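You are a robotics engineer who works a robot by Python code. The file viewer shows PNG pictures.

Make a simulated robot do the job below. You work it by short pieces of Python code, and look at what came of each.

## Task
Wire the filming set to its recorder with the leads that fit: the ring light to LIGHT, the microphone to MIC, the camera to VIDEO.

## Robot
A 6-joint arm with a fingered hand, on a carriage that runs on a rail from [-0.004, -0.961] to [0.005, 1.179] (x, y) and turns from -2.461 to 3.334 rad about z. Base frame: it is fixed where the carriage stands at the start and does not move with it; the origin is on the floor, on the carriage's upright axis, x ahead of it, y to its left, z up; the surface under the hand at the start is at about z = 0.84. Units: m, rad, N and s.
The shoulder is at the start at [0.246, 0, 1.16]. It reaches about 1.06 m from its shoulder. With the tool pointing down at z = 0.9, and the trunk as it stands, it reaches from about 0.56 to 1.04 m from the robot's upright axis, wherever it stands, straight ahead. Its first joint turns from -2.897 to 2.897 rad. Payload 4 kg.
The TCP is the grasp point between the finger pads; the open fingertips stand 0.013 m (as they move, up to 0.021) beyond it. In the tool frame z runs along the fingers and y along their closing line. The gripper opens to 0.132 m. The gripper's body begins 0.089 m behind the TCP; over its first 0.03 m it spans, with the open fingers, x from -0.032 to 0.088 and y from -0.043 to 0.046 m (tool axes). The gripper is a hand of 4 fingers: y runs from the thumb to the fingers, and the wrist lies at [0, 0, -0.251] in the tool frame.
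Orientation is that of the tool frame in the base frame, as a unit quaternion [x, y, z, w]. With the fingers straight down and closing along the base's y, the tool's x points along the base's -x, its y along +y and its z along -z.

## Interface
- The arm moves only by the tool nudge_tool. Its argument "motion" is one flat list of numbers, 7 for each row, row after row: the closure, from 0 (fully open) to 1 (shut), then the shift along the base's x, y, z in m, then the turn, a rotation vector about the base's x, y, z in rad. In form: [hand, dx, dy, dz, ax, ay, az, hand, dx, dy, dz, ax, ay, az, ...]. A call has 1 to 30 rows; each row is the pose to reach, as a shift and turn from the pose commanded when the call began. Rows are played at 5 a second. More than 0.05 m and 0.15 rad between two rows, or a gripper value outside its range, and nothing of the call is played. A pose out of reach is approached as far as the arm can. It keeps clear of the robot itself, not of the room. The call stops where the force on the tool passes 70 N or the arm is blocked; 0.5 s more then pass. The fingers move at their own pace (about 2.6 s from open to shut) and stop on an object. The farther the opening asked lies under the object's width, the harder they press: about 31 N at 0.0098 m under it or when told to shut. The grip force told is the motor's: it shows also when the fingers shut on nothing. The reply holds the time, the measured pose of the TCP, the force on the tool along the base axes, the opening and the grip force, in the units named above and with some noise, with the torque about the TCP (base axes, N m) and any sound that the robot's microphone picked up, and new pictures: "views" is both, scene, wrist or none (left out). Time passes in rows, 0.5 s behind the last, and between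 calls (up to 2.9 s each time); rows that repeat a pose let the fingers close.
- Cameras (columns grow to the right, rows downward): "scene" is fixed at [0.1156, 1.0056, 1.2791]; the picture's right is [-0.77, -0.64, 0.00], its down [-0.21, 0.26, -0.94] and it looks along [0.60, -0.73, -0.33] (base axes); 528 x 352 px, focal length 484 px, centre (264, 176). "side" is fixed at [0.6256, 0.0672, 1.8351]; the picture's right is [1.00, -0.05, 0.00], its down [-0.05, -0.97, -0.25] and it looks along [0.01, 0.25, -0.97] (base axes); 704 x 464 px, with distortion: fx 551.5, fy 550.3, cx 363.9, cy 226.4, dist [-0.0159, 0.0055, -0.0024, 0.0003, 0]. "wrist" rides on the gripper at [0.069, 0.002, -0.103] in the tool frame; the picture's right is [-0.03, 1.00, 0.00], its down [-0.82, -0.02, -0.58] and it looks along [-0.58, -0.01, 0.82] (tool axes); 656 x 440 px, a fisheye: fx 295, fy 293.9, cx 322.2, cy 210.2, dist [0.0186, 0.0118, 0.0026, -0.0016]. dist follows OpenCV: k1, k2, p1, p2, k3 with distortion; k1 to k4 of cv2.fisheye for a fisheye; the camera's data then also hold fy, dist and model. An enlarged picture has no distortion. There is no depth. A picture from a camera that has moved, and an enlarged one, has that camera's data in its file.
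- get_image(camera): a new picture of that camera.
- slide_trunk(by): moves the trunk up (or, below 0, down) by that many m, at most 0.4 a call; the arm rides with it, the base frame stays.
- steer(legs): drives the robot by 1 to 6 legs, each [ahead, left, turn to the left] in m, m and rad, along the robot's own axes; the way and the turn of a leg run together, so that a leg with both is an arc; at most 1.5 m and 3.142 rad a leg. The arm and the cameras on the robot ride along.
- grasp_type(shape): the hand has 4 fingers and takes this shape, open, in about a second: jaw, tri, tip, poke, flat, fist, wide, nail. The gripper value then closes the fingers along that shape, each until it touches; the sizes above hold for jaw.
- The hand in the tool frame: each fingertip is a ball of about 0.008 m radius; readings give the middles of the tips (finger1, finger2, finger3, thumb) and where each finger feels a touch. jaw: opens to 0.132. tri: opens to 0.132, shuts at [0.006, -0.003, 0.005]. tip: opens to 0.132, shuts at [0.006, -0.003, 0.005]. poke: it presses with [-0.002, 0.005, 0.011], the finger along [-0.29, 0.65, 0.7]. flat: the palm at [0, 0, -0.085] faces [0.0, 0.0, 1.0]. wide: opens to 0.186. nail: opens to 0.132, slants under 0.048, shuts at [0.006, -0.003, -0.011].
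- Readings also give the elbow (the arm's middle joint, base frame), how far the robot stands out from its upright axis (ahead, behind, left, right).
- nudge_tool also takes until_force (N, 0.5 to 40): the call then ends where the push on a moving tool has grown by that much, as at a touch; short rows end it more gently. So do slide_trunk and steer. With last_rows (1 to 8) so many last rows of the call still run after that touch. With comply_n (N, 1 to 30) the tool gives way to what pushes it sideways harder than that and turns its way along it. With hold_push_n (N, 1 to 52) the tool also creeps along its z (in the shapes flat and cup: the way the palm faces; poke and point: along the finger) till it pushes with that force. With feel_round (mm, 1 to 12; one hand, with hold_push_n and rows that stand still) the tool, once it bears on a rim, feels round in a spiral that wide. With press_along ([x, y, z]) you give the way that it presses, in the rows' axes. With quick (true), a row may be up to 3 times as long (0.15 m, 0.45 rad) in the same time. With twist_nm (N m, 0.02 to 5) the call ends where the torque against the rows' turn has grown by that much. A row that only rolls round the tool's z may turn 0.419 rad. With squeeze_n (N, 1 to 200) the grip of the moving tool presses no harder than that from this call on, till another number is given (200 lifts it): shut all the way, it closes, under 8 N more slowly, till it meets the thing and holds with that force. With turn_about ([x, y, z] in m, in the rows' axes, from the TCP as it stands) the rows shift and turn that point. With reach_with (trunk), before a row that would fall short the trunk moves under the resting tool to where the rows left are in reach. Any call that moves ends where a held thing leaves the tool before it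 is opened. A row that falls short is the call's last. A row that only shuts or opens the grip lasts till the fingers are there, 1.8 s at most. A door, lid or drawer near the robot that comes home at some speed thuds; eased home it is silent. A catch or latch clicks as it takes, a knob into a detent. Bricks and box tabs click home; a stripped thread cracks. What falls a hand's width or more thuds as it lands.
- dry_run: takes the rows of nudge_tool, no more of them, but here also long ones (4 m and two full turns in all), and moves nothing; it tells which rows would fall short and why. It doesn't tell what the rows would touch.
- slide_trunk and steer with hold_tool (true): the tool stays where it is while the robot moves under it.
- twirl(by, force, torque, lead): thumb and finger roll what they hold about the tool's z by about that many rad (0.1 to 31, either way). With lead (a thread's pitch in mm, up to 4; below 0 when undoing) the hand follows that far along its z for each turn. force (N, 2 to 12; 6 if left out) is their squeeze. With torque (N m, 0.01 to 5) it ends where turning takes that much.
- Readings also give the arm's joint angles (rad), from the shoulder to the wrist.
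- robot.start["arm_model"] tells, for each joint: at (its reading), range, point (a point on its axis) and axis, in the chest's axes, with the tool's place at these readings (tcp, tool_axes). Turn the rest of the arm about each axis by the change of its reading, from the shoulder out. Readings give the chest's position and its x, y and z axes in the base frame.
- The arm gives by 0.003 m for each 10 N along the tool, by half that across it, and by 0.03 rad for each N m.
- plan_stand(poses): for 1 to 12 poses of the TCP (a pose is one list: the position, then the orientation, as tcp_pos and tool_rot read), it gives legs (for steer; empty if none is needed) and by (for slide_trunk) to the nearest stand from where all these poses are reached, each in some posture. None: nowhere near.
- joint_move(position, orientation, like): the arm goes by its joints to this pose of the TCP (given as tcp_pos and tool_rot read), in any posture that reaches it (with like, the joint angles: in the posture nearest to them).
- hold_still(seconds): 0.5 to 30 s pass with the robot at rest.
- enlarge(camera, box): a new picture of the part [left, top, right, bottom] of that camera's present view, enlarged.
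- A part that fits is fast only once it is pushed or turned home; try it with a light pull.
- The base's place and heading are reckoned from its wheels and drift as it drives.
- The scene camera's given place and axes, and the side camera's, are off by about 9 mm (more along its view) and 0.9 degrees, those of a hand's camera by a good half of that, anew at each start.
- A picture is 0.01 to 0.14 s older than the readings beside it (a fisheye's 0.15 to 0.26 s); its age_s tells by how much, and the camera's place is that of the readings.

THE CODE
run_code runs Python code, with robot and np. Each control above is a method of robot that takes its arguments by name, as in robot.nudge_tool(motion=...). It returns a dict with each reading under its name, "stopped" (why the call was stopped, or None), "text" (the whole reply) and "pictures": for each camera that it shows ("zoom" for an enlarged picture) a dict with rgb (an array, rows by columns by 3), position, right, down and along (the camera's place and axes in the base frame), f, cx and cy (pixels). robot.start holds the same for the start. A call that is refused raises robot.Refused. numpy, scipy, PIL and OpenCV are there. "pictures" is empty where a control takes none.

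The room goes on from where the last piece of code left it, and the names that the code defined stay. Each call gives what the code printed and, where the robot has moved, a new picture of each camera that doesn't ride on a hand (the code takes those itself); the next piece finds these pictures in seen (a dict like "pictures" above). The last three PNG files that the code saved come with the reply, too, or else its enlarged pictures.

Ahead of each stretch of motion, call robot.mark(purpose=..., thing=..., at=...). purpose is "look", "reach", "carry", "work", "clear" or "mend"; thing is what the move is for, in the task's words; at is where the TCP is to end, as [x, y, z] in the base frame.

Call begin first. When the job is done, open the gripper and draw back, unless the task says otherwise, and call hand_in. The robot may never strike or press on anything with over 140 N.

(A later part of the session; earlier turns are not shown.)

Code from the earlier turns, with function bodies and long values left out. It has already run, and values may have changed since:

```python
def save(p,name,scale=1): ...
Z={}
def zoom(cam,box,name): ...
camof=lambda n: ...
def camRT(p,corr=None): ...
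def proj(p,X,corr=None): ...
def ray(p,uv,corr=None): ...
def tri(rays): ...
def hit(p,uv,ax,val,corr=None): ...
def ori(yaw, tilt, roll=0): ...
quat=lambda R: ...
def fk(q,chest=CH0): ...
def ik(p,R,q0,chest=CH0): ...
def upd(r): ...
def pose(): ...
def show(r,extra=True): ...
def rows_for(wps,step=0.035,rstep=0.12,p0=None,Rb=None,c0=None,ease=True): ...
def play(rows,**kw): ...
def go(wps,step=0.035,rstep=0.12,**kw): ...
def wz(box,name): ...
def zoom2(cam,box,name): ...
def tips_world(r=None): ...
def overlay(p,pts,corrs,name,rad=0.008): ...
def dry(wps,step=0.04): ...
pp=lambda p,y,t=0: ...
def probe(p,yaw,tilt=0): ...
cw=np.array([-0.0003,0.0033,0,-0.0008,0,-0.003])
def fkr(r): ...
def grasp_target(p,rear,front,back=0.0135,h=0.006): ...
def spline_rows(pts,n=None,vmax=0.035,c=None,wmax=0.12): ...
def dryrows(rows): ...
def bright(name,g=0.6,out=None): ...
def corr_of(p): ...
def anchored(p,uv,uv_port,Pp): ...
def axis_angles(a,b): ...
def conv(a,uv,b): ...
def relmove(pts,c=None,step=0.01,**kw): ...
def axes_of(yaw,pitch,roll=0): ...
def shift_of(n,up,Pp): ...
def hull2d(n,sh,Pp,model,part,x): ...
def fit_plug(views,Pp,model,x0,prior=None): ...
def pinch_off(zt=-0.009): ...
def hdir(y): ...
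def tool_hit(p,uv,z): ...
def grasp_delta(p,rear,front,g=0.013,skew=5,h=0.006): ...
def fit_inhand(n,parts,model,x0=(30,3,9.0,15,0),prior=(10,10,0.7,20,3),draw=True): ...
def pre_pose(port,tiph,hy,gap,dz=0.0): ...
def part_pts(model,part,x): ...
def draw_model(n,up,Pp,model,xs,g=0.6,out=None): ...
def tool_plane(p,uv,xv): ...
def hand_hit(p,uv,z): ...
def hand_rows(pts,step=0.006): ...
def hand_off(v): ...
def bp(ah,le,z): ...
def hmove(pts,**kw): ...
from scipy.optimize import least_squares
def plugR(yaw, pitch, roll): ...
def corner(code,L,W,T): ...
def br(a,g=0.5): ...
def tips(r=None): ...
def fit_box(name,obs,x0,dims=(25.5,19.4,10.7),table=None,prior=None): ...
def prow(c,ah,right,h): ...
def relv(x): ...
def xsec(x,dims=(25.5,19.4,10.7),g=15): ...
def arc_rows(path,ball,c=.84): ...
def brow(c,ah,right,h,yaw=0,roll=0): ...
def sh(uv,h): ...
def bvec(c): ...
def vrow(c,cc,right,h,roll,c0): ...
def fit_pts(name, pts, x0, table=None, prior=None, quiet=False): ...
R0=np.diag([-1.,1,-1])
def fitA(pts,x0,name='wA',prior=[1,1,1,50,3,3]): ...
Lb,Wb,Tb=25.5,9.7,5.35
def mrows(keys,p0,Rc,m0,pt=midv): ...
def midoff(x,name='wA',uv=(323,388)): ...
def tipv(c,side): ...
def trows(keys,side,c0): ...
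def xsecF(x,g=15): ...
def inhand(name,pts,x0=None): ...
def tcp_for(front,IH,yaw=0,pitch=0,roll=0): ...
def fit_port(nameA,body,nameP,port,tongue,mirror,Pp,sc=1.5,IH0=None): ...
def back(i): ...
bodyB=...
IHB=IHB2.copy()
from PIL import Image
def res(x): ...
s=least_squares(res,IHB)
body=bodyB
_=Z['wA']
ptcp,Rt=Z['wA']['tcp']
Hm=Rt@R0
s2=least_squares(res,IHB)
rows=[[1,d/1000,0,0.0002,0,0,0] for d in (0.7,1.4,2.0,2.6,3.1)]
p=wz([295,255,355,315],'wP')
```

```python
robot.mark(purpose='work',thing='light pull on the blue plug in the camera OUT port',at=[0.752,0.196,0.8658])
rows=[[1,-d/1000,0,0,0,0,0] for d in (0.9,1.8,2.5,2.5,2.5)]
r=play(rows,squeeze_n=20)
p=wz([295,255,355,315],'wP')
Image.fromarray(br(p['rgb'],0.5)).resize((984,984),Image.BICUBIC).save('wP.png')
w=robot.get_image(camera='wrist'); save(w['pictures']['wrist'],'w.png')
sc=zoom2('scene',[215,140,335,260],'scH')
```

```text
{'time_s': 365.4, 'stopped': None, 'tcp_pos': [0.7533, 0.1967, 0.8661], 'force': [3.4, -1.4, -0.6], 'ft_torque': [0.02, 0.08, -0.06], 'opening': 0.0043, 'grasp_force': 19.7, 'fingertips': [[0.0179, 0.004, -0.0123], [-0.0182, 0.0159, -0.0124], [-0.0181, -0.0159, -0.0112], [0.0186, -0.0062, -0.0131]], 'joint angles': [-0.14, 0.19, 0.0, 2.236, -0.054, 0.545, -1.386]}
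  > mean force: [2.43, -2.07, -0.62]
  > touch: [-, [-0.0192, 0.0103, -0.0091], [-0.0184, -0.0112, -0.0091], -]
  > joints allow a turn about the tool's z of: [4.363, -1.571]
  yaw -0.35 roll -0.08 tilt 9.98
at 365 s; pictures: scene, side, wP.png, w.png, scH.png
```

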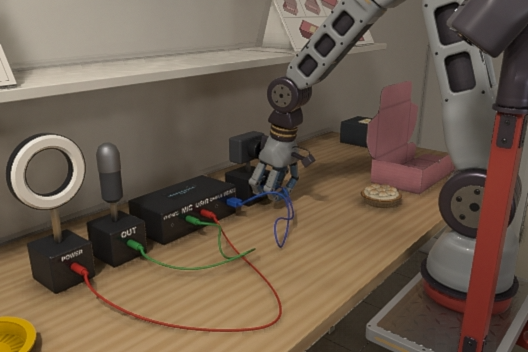

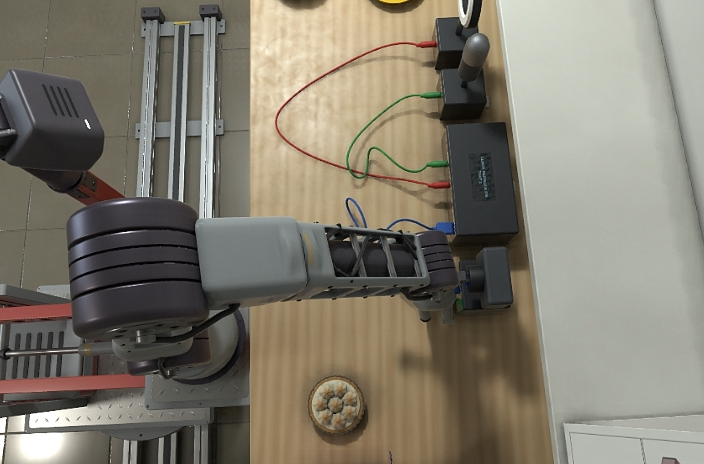

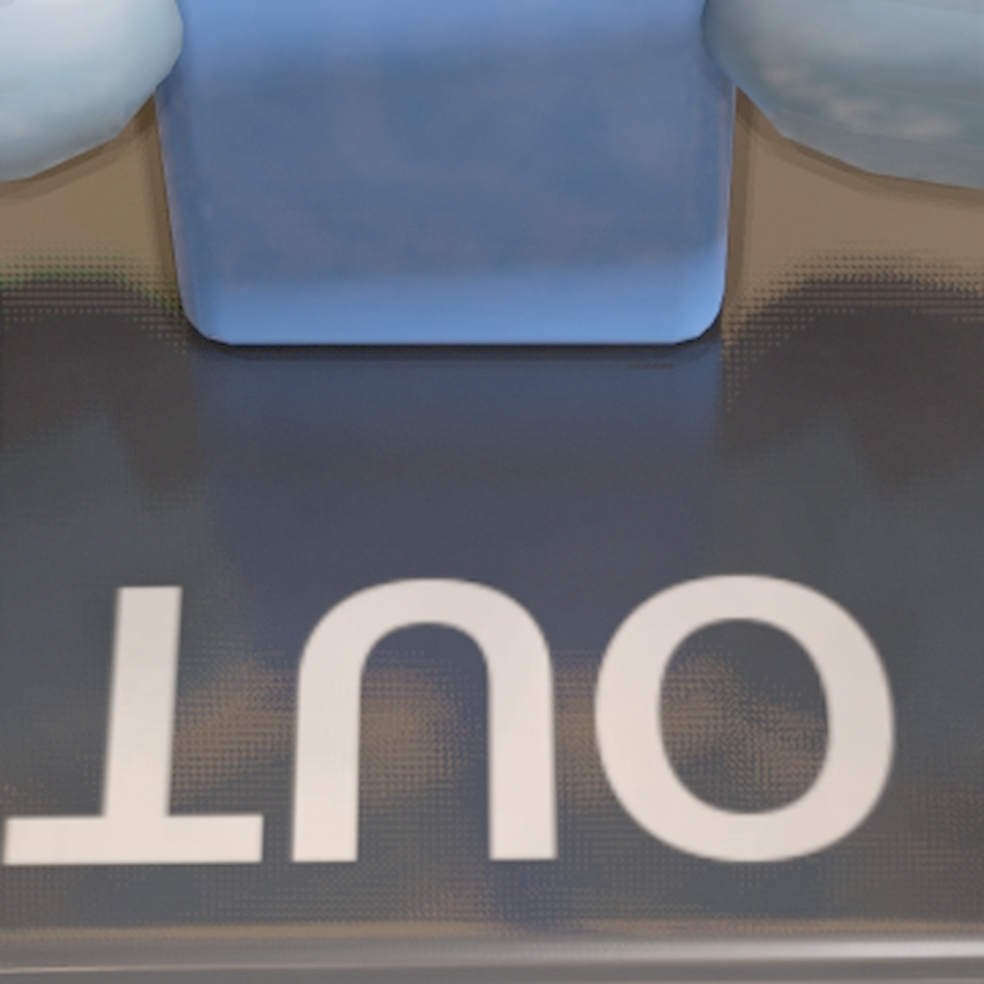

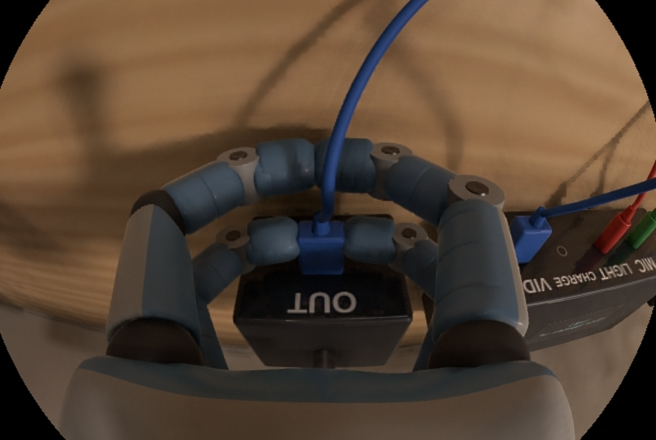

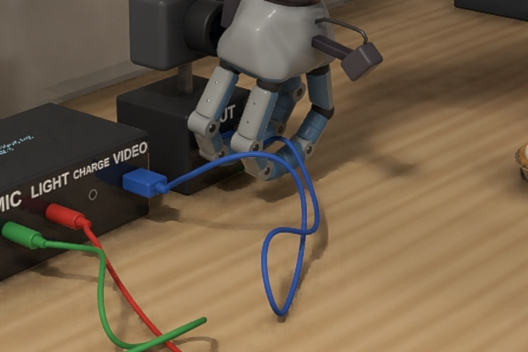

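```python
p0,Rb=pose()
robot.mark(purpose='clear',thing='blue plug in the camera OUT port',at=[0.67,0.185,0.99])
rows0=[[0.72,0.0008,0,0,0,0,0]]*4
r=play(rows0)
w=robot.get_image(camera='wrist'); save(w['pictures']['wrist'],'w.png')
```

```text
{'time_s': 367.2, 'stopped': None, 'tcp_pos': [0.7528, 0.1962, 0.8648], 'force': [-0.2, -0.1, 0.5], 'ft_torque': [0.01, -0.01, 0.02], 'opening': 0.0367, 'grasp_force': 0.1, 'fingertips': [[0.0187, 0.0259, -0.0108], [-0.0179, 0.027, -0.0115], [-0.018, -0.027, -0.0101], [0.0183, -0.0266, -0.0113]], 'joint angles': [-0.14, 0.19, 0.0, 2.236, -0.056, 0.545, -1.384]}
  > mean force: [0.07, 0.16, 0.17]
  > joints allow a turn about the tool's z of: [4.363, -1.571]
  yaw -0.25 roll -0.21 tilt 9.98
at 367 s; pictures: scene, side, w.png
```

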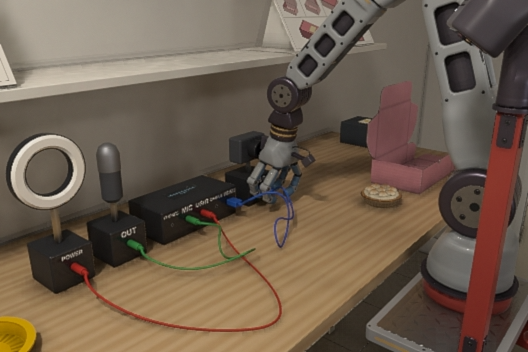

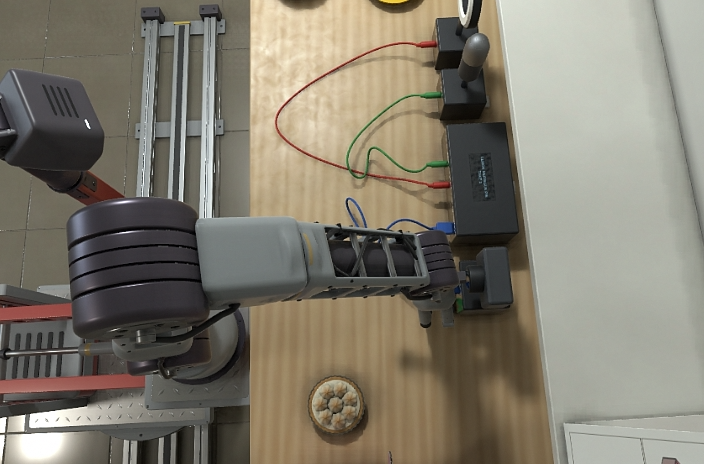

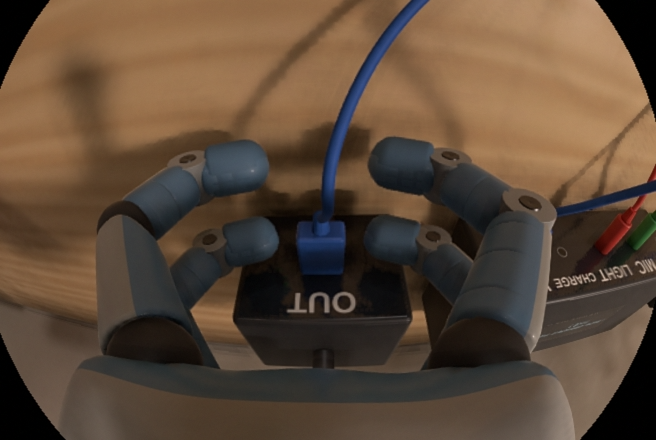

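```python
p0,Rb=pose()
leg=[(p0[0]-0.006,p0[1],p0[2]+0.025,0,10,0,0.72),(p0[0]-0.015,p0[1]-0.001,p0[2]+0.055,0,9,0,0.68),(0.705,0.175,0.97,0,5,0,0.3),(0.675,0.14,1.01,0,0,0,0.0),(0.672,0.135,1.013,0,0,0,0.0)]
rows=spline_rows(leg,vmax=0.016)
print(len(rows))
robot.mark(purpose='clear',thing='hand away from the wired set',at=[0.672,0.135,1.013])
if dryrows(rows):
    r=play(rows,views='wrist'); save(r['pictures']['wrist'],'w.png')
```

```text
15
every row is in reach
{'time_s': 370.7, 'stopped': None, 'tcp_pos': [0.6737, 0.1372, 1.0148], 'force': [-0.3, 0.3, 0.2], 'ft_torque': [-0.03, -0.03, 0.01], 'opening': 0.098, 'grasp_force': 0.0, 'fingertips': [[0.0173, 0.0605, 0.0062], [-0.018, 0.0598, 0.0057], [-0.0192, -0.0598, 0.0057], [0.0176, -0.0605, 0.0059]], 'joint angles': [0.017, -0.096, 0.0, 2.101, 0.003, 1.14, -1.59]}
  > joints allow a turn about the tool's z of: [4.538, -1.396]
  yaw -0.23 roll 0.23 tilt -0.23
at 371 s; pictures: scene, side, w.png
```

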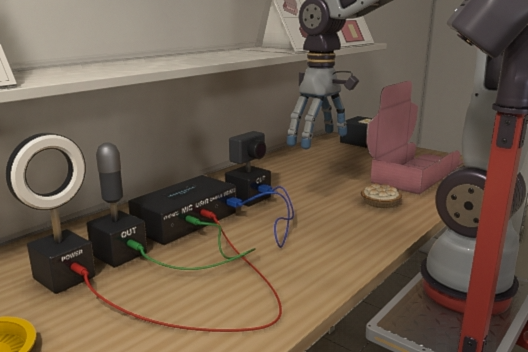

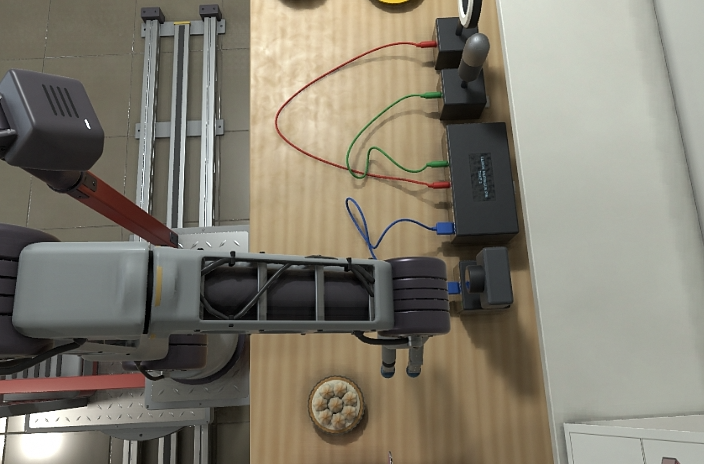

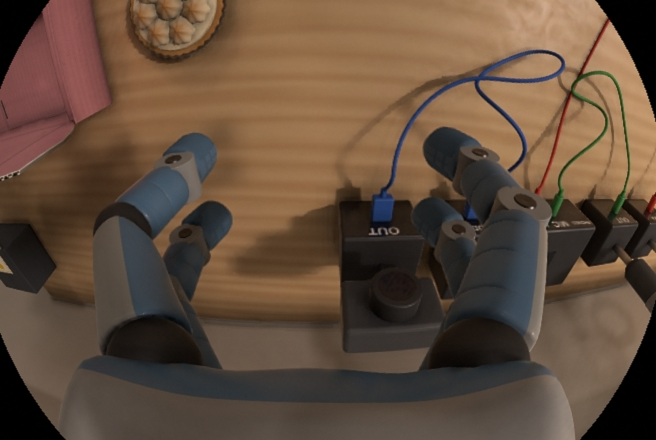

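```python
def tile(cam,boxes,name,g=0.7):
    ims=[]
    for b in boxes:
        r=robot.enlarge(camera=cam,box=b); im=Image.fromarray(br(r['pictures']['zoom']['rgb'],g)); ims.append(im.resize((480,int(480*im.size[1]/im.size[0]))))
    h=max(i.size[1] for i in ims); W=Image.new('RGB',(480*3,h*((len(ims)+2)//3)))
    for k,i in enumerate(ims): W.paste(i,((k%3)*480,(k//3)*h))
    W.save(name)
tile('scene',[[45,245,105,285],[100,222,160,262],[160,196,220,236],[185,190,245,230],[210,180,270,220],[235,168,295,208]],'fin_scene.png')
tile('side',[[400,24,460,64],[403,76,463,116],[410,145,470,185],[410,165,470,205],[415,208,475,248],[430,267,490,307]],'fin_side.png')
a=robot.start['pictures']; b={c:robot.get_image(camera=c)['pictures'][c] for c in ('scene','side')}
W=Image.new('RGB',(1408,464+352))
W.paste(Image.fromarray(a['scene']['rgb']),(0,0)); W.paste(Image.fromarray(b['scene']['rgb']),(704,0))
if 'side' in a: W.paste(Image.fromarray(a['side']['rgb']),(0,352))
W.paste(Image.fromarray(b['side']['rgb']),(704,352)); W.save('cmp.png')
```

```text
at 371 s; pictures: fin_scene.png, fin_side.png, cmp.png
```

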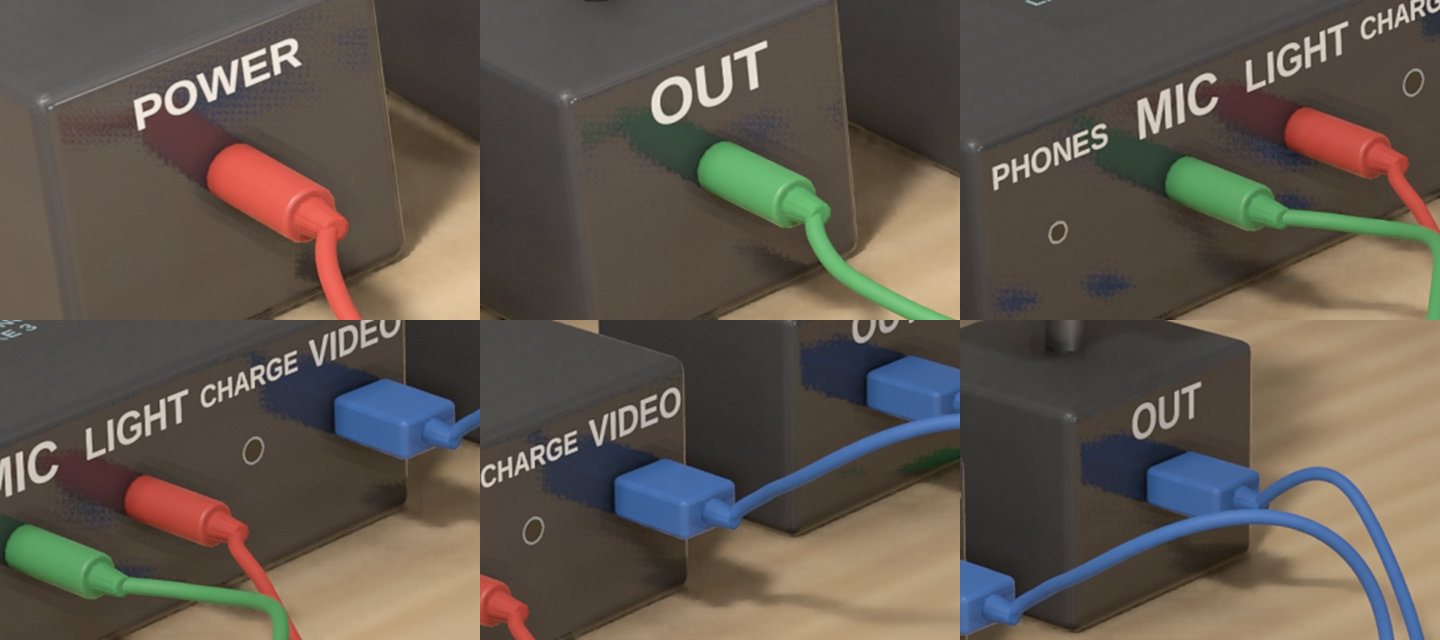

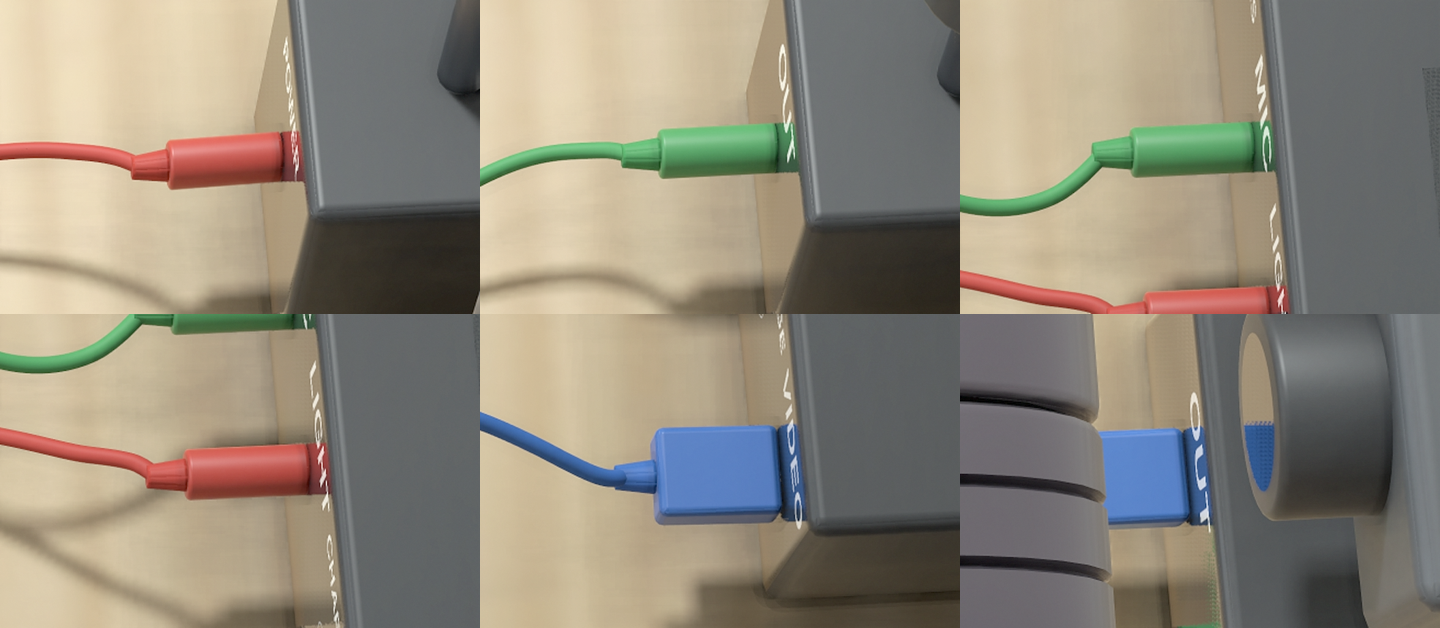

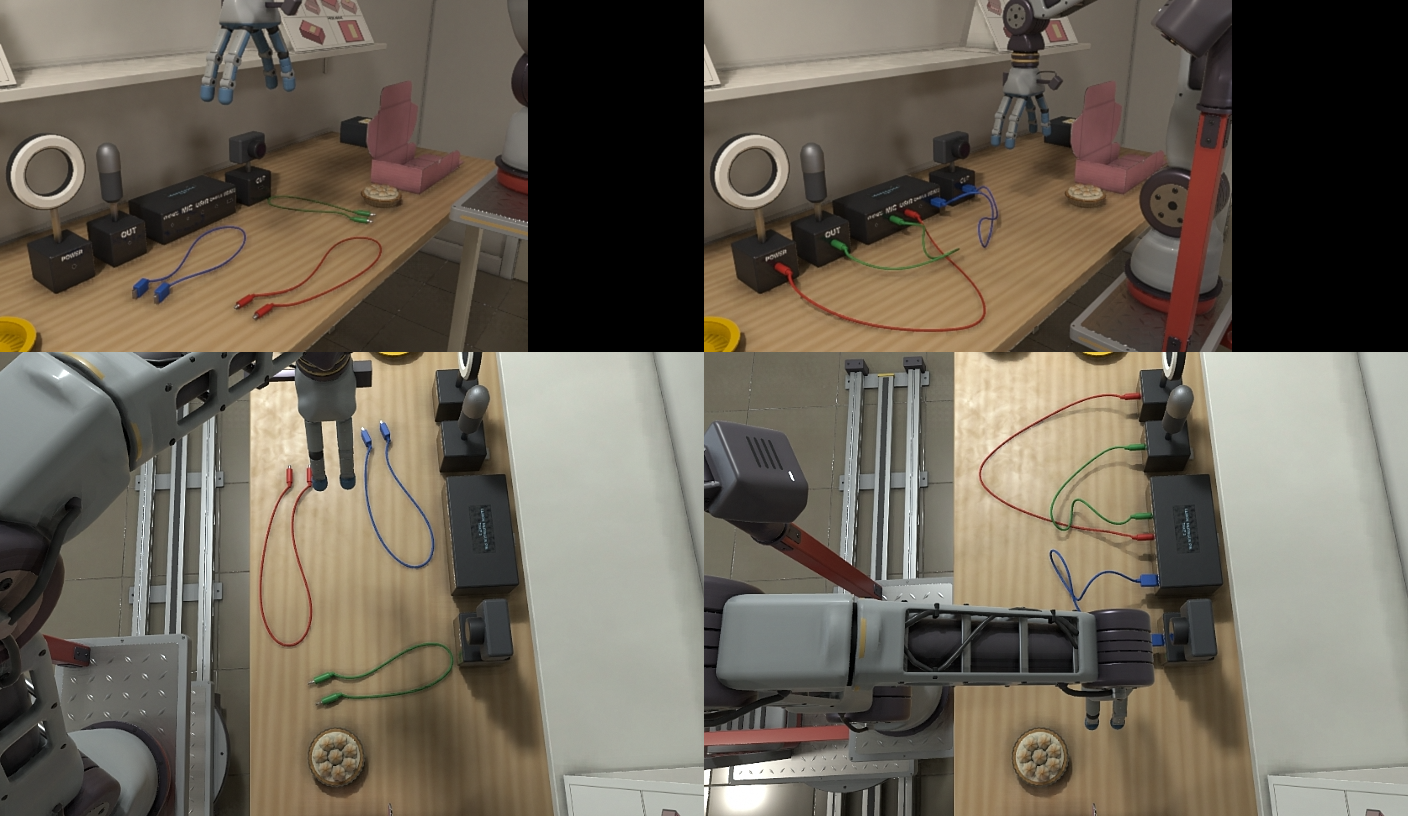

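Request:
hand_in()

```text
Handed in.
```

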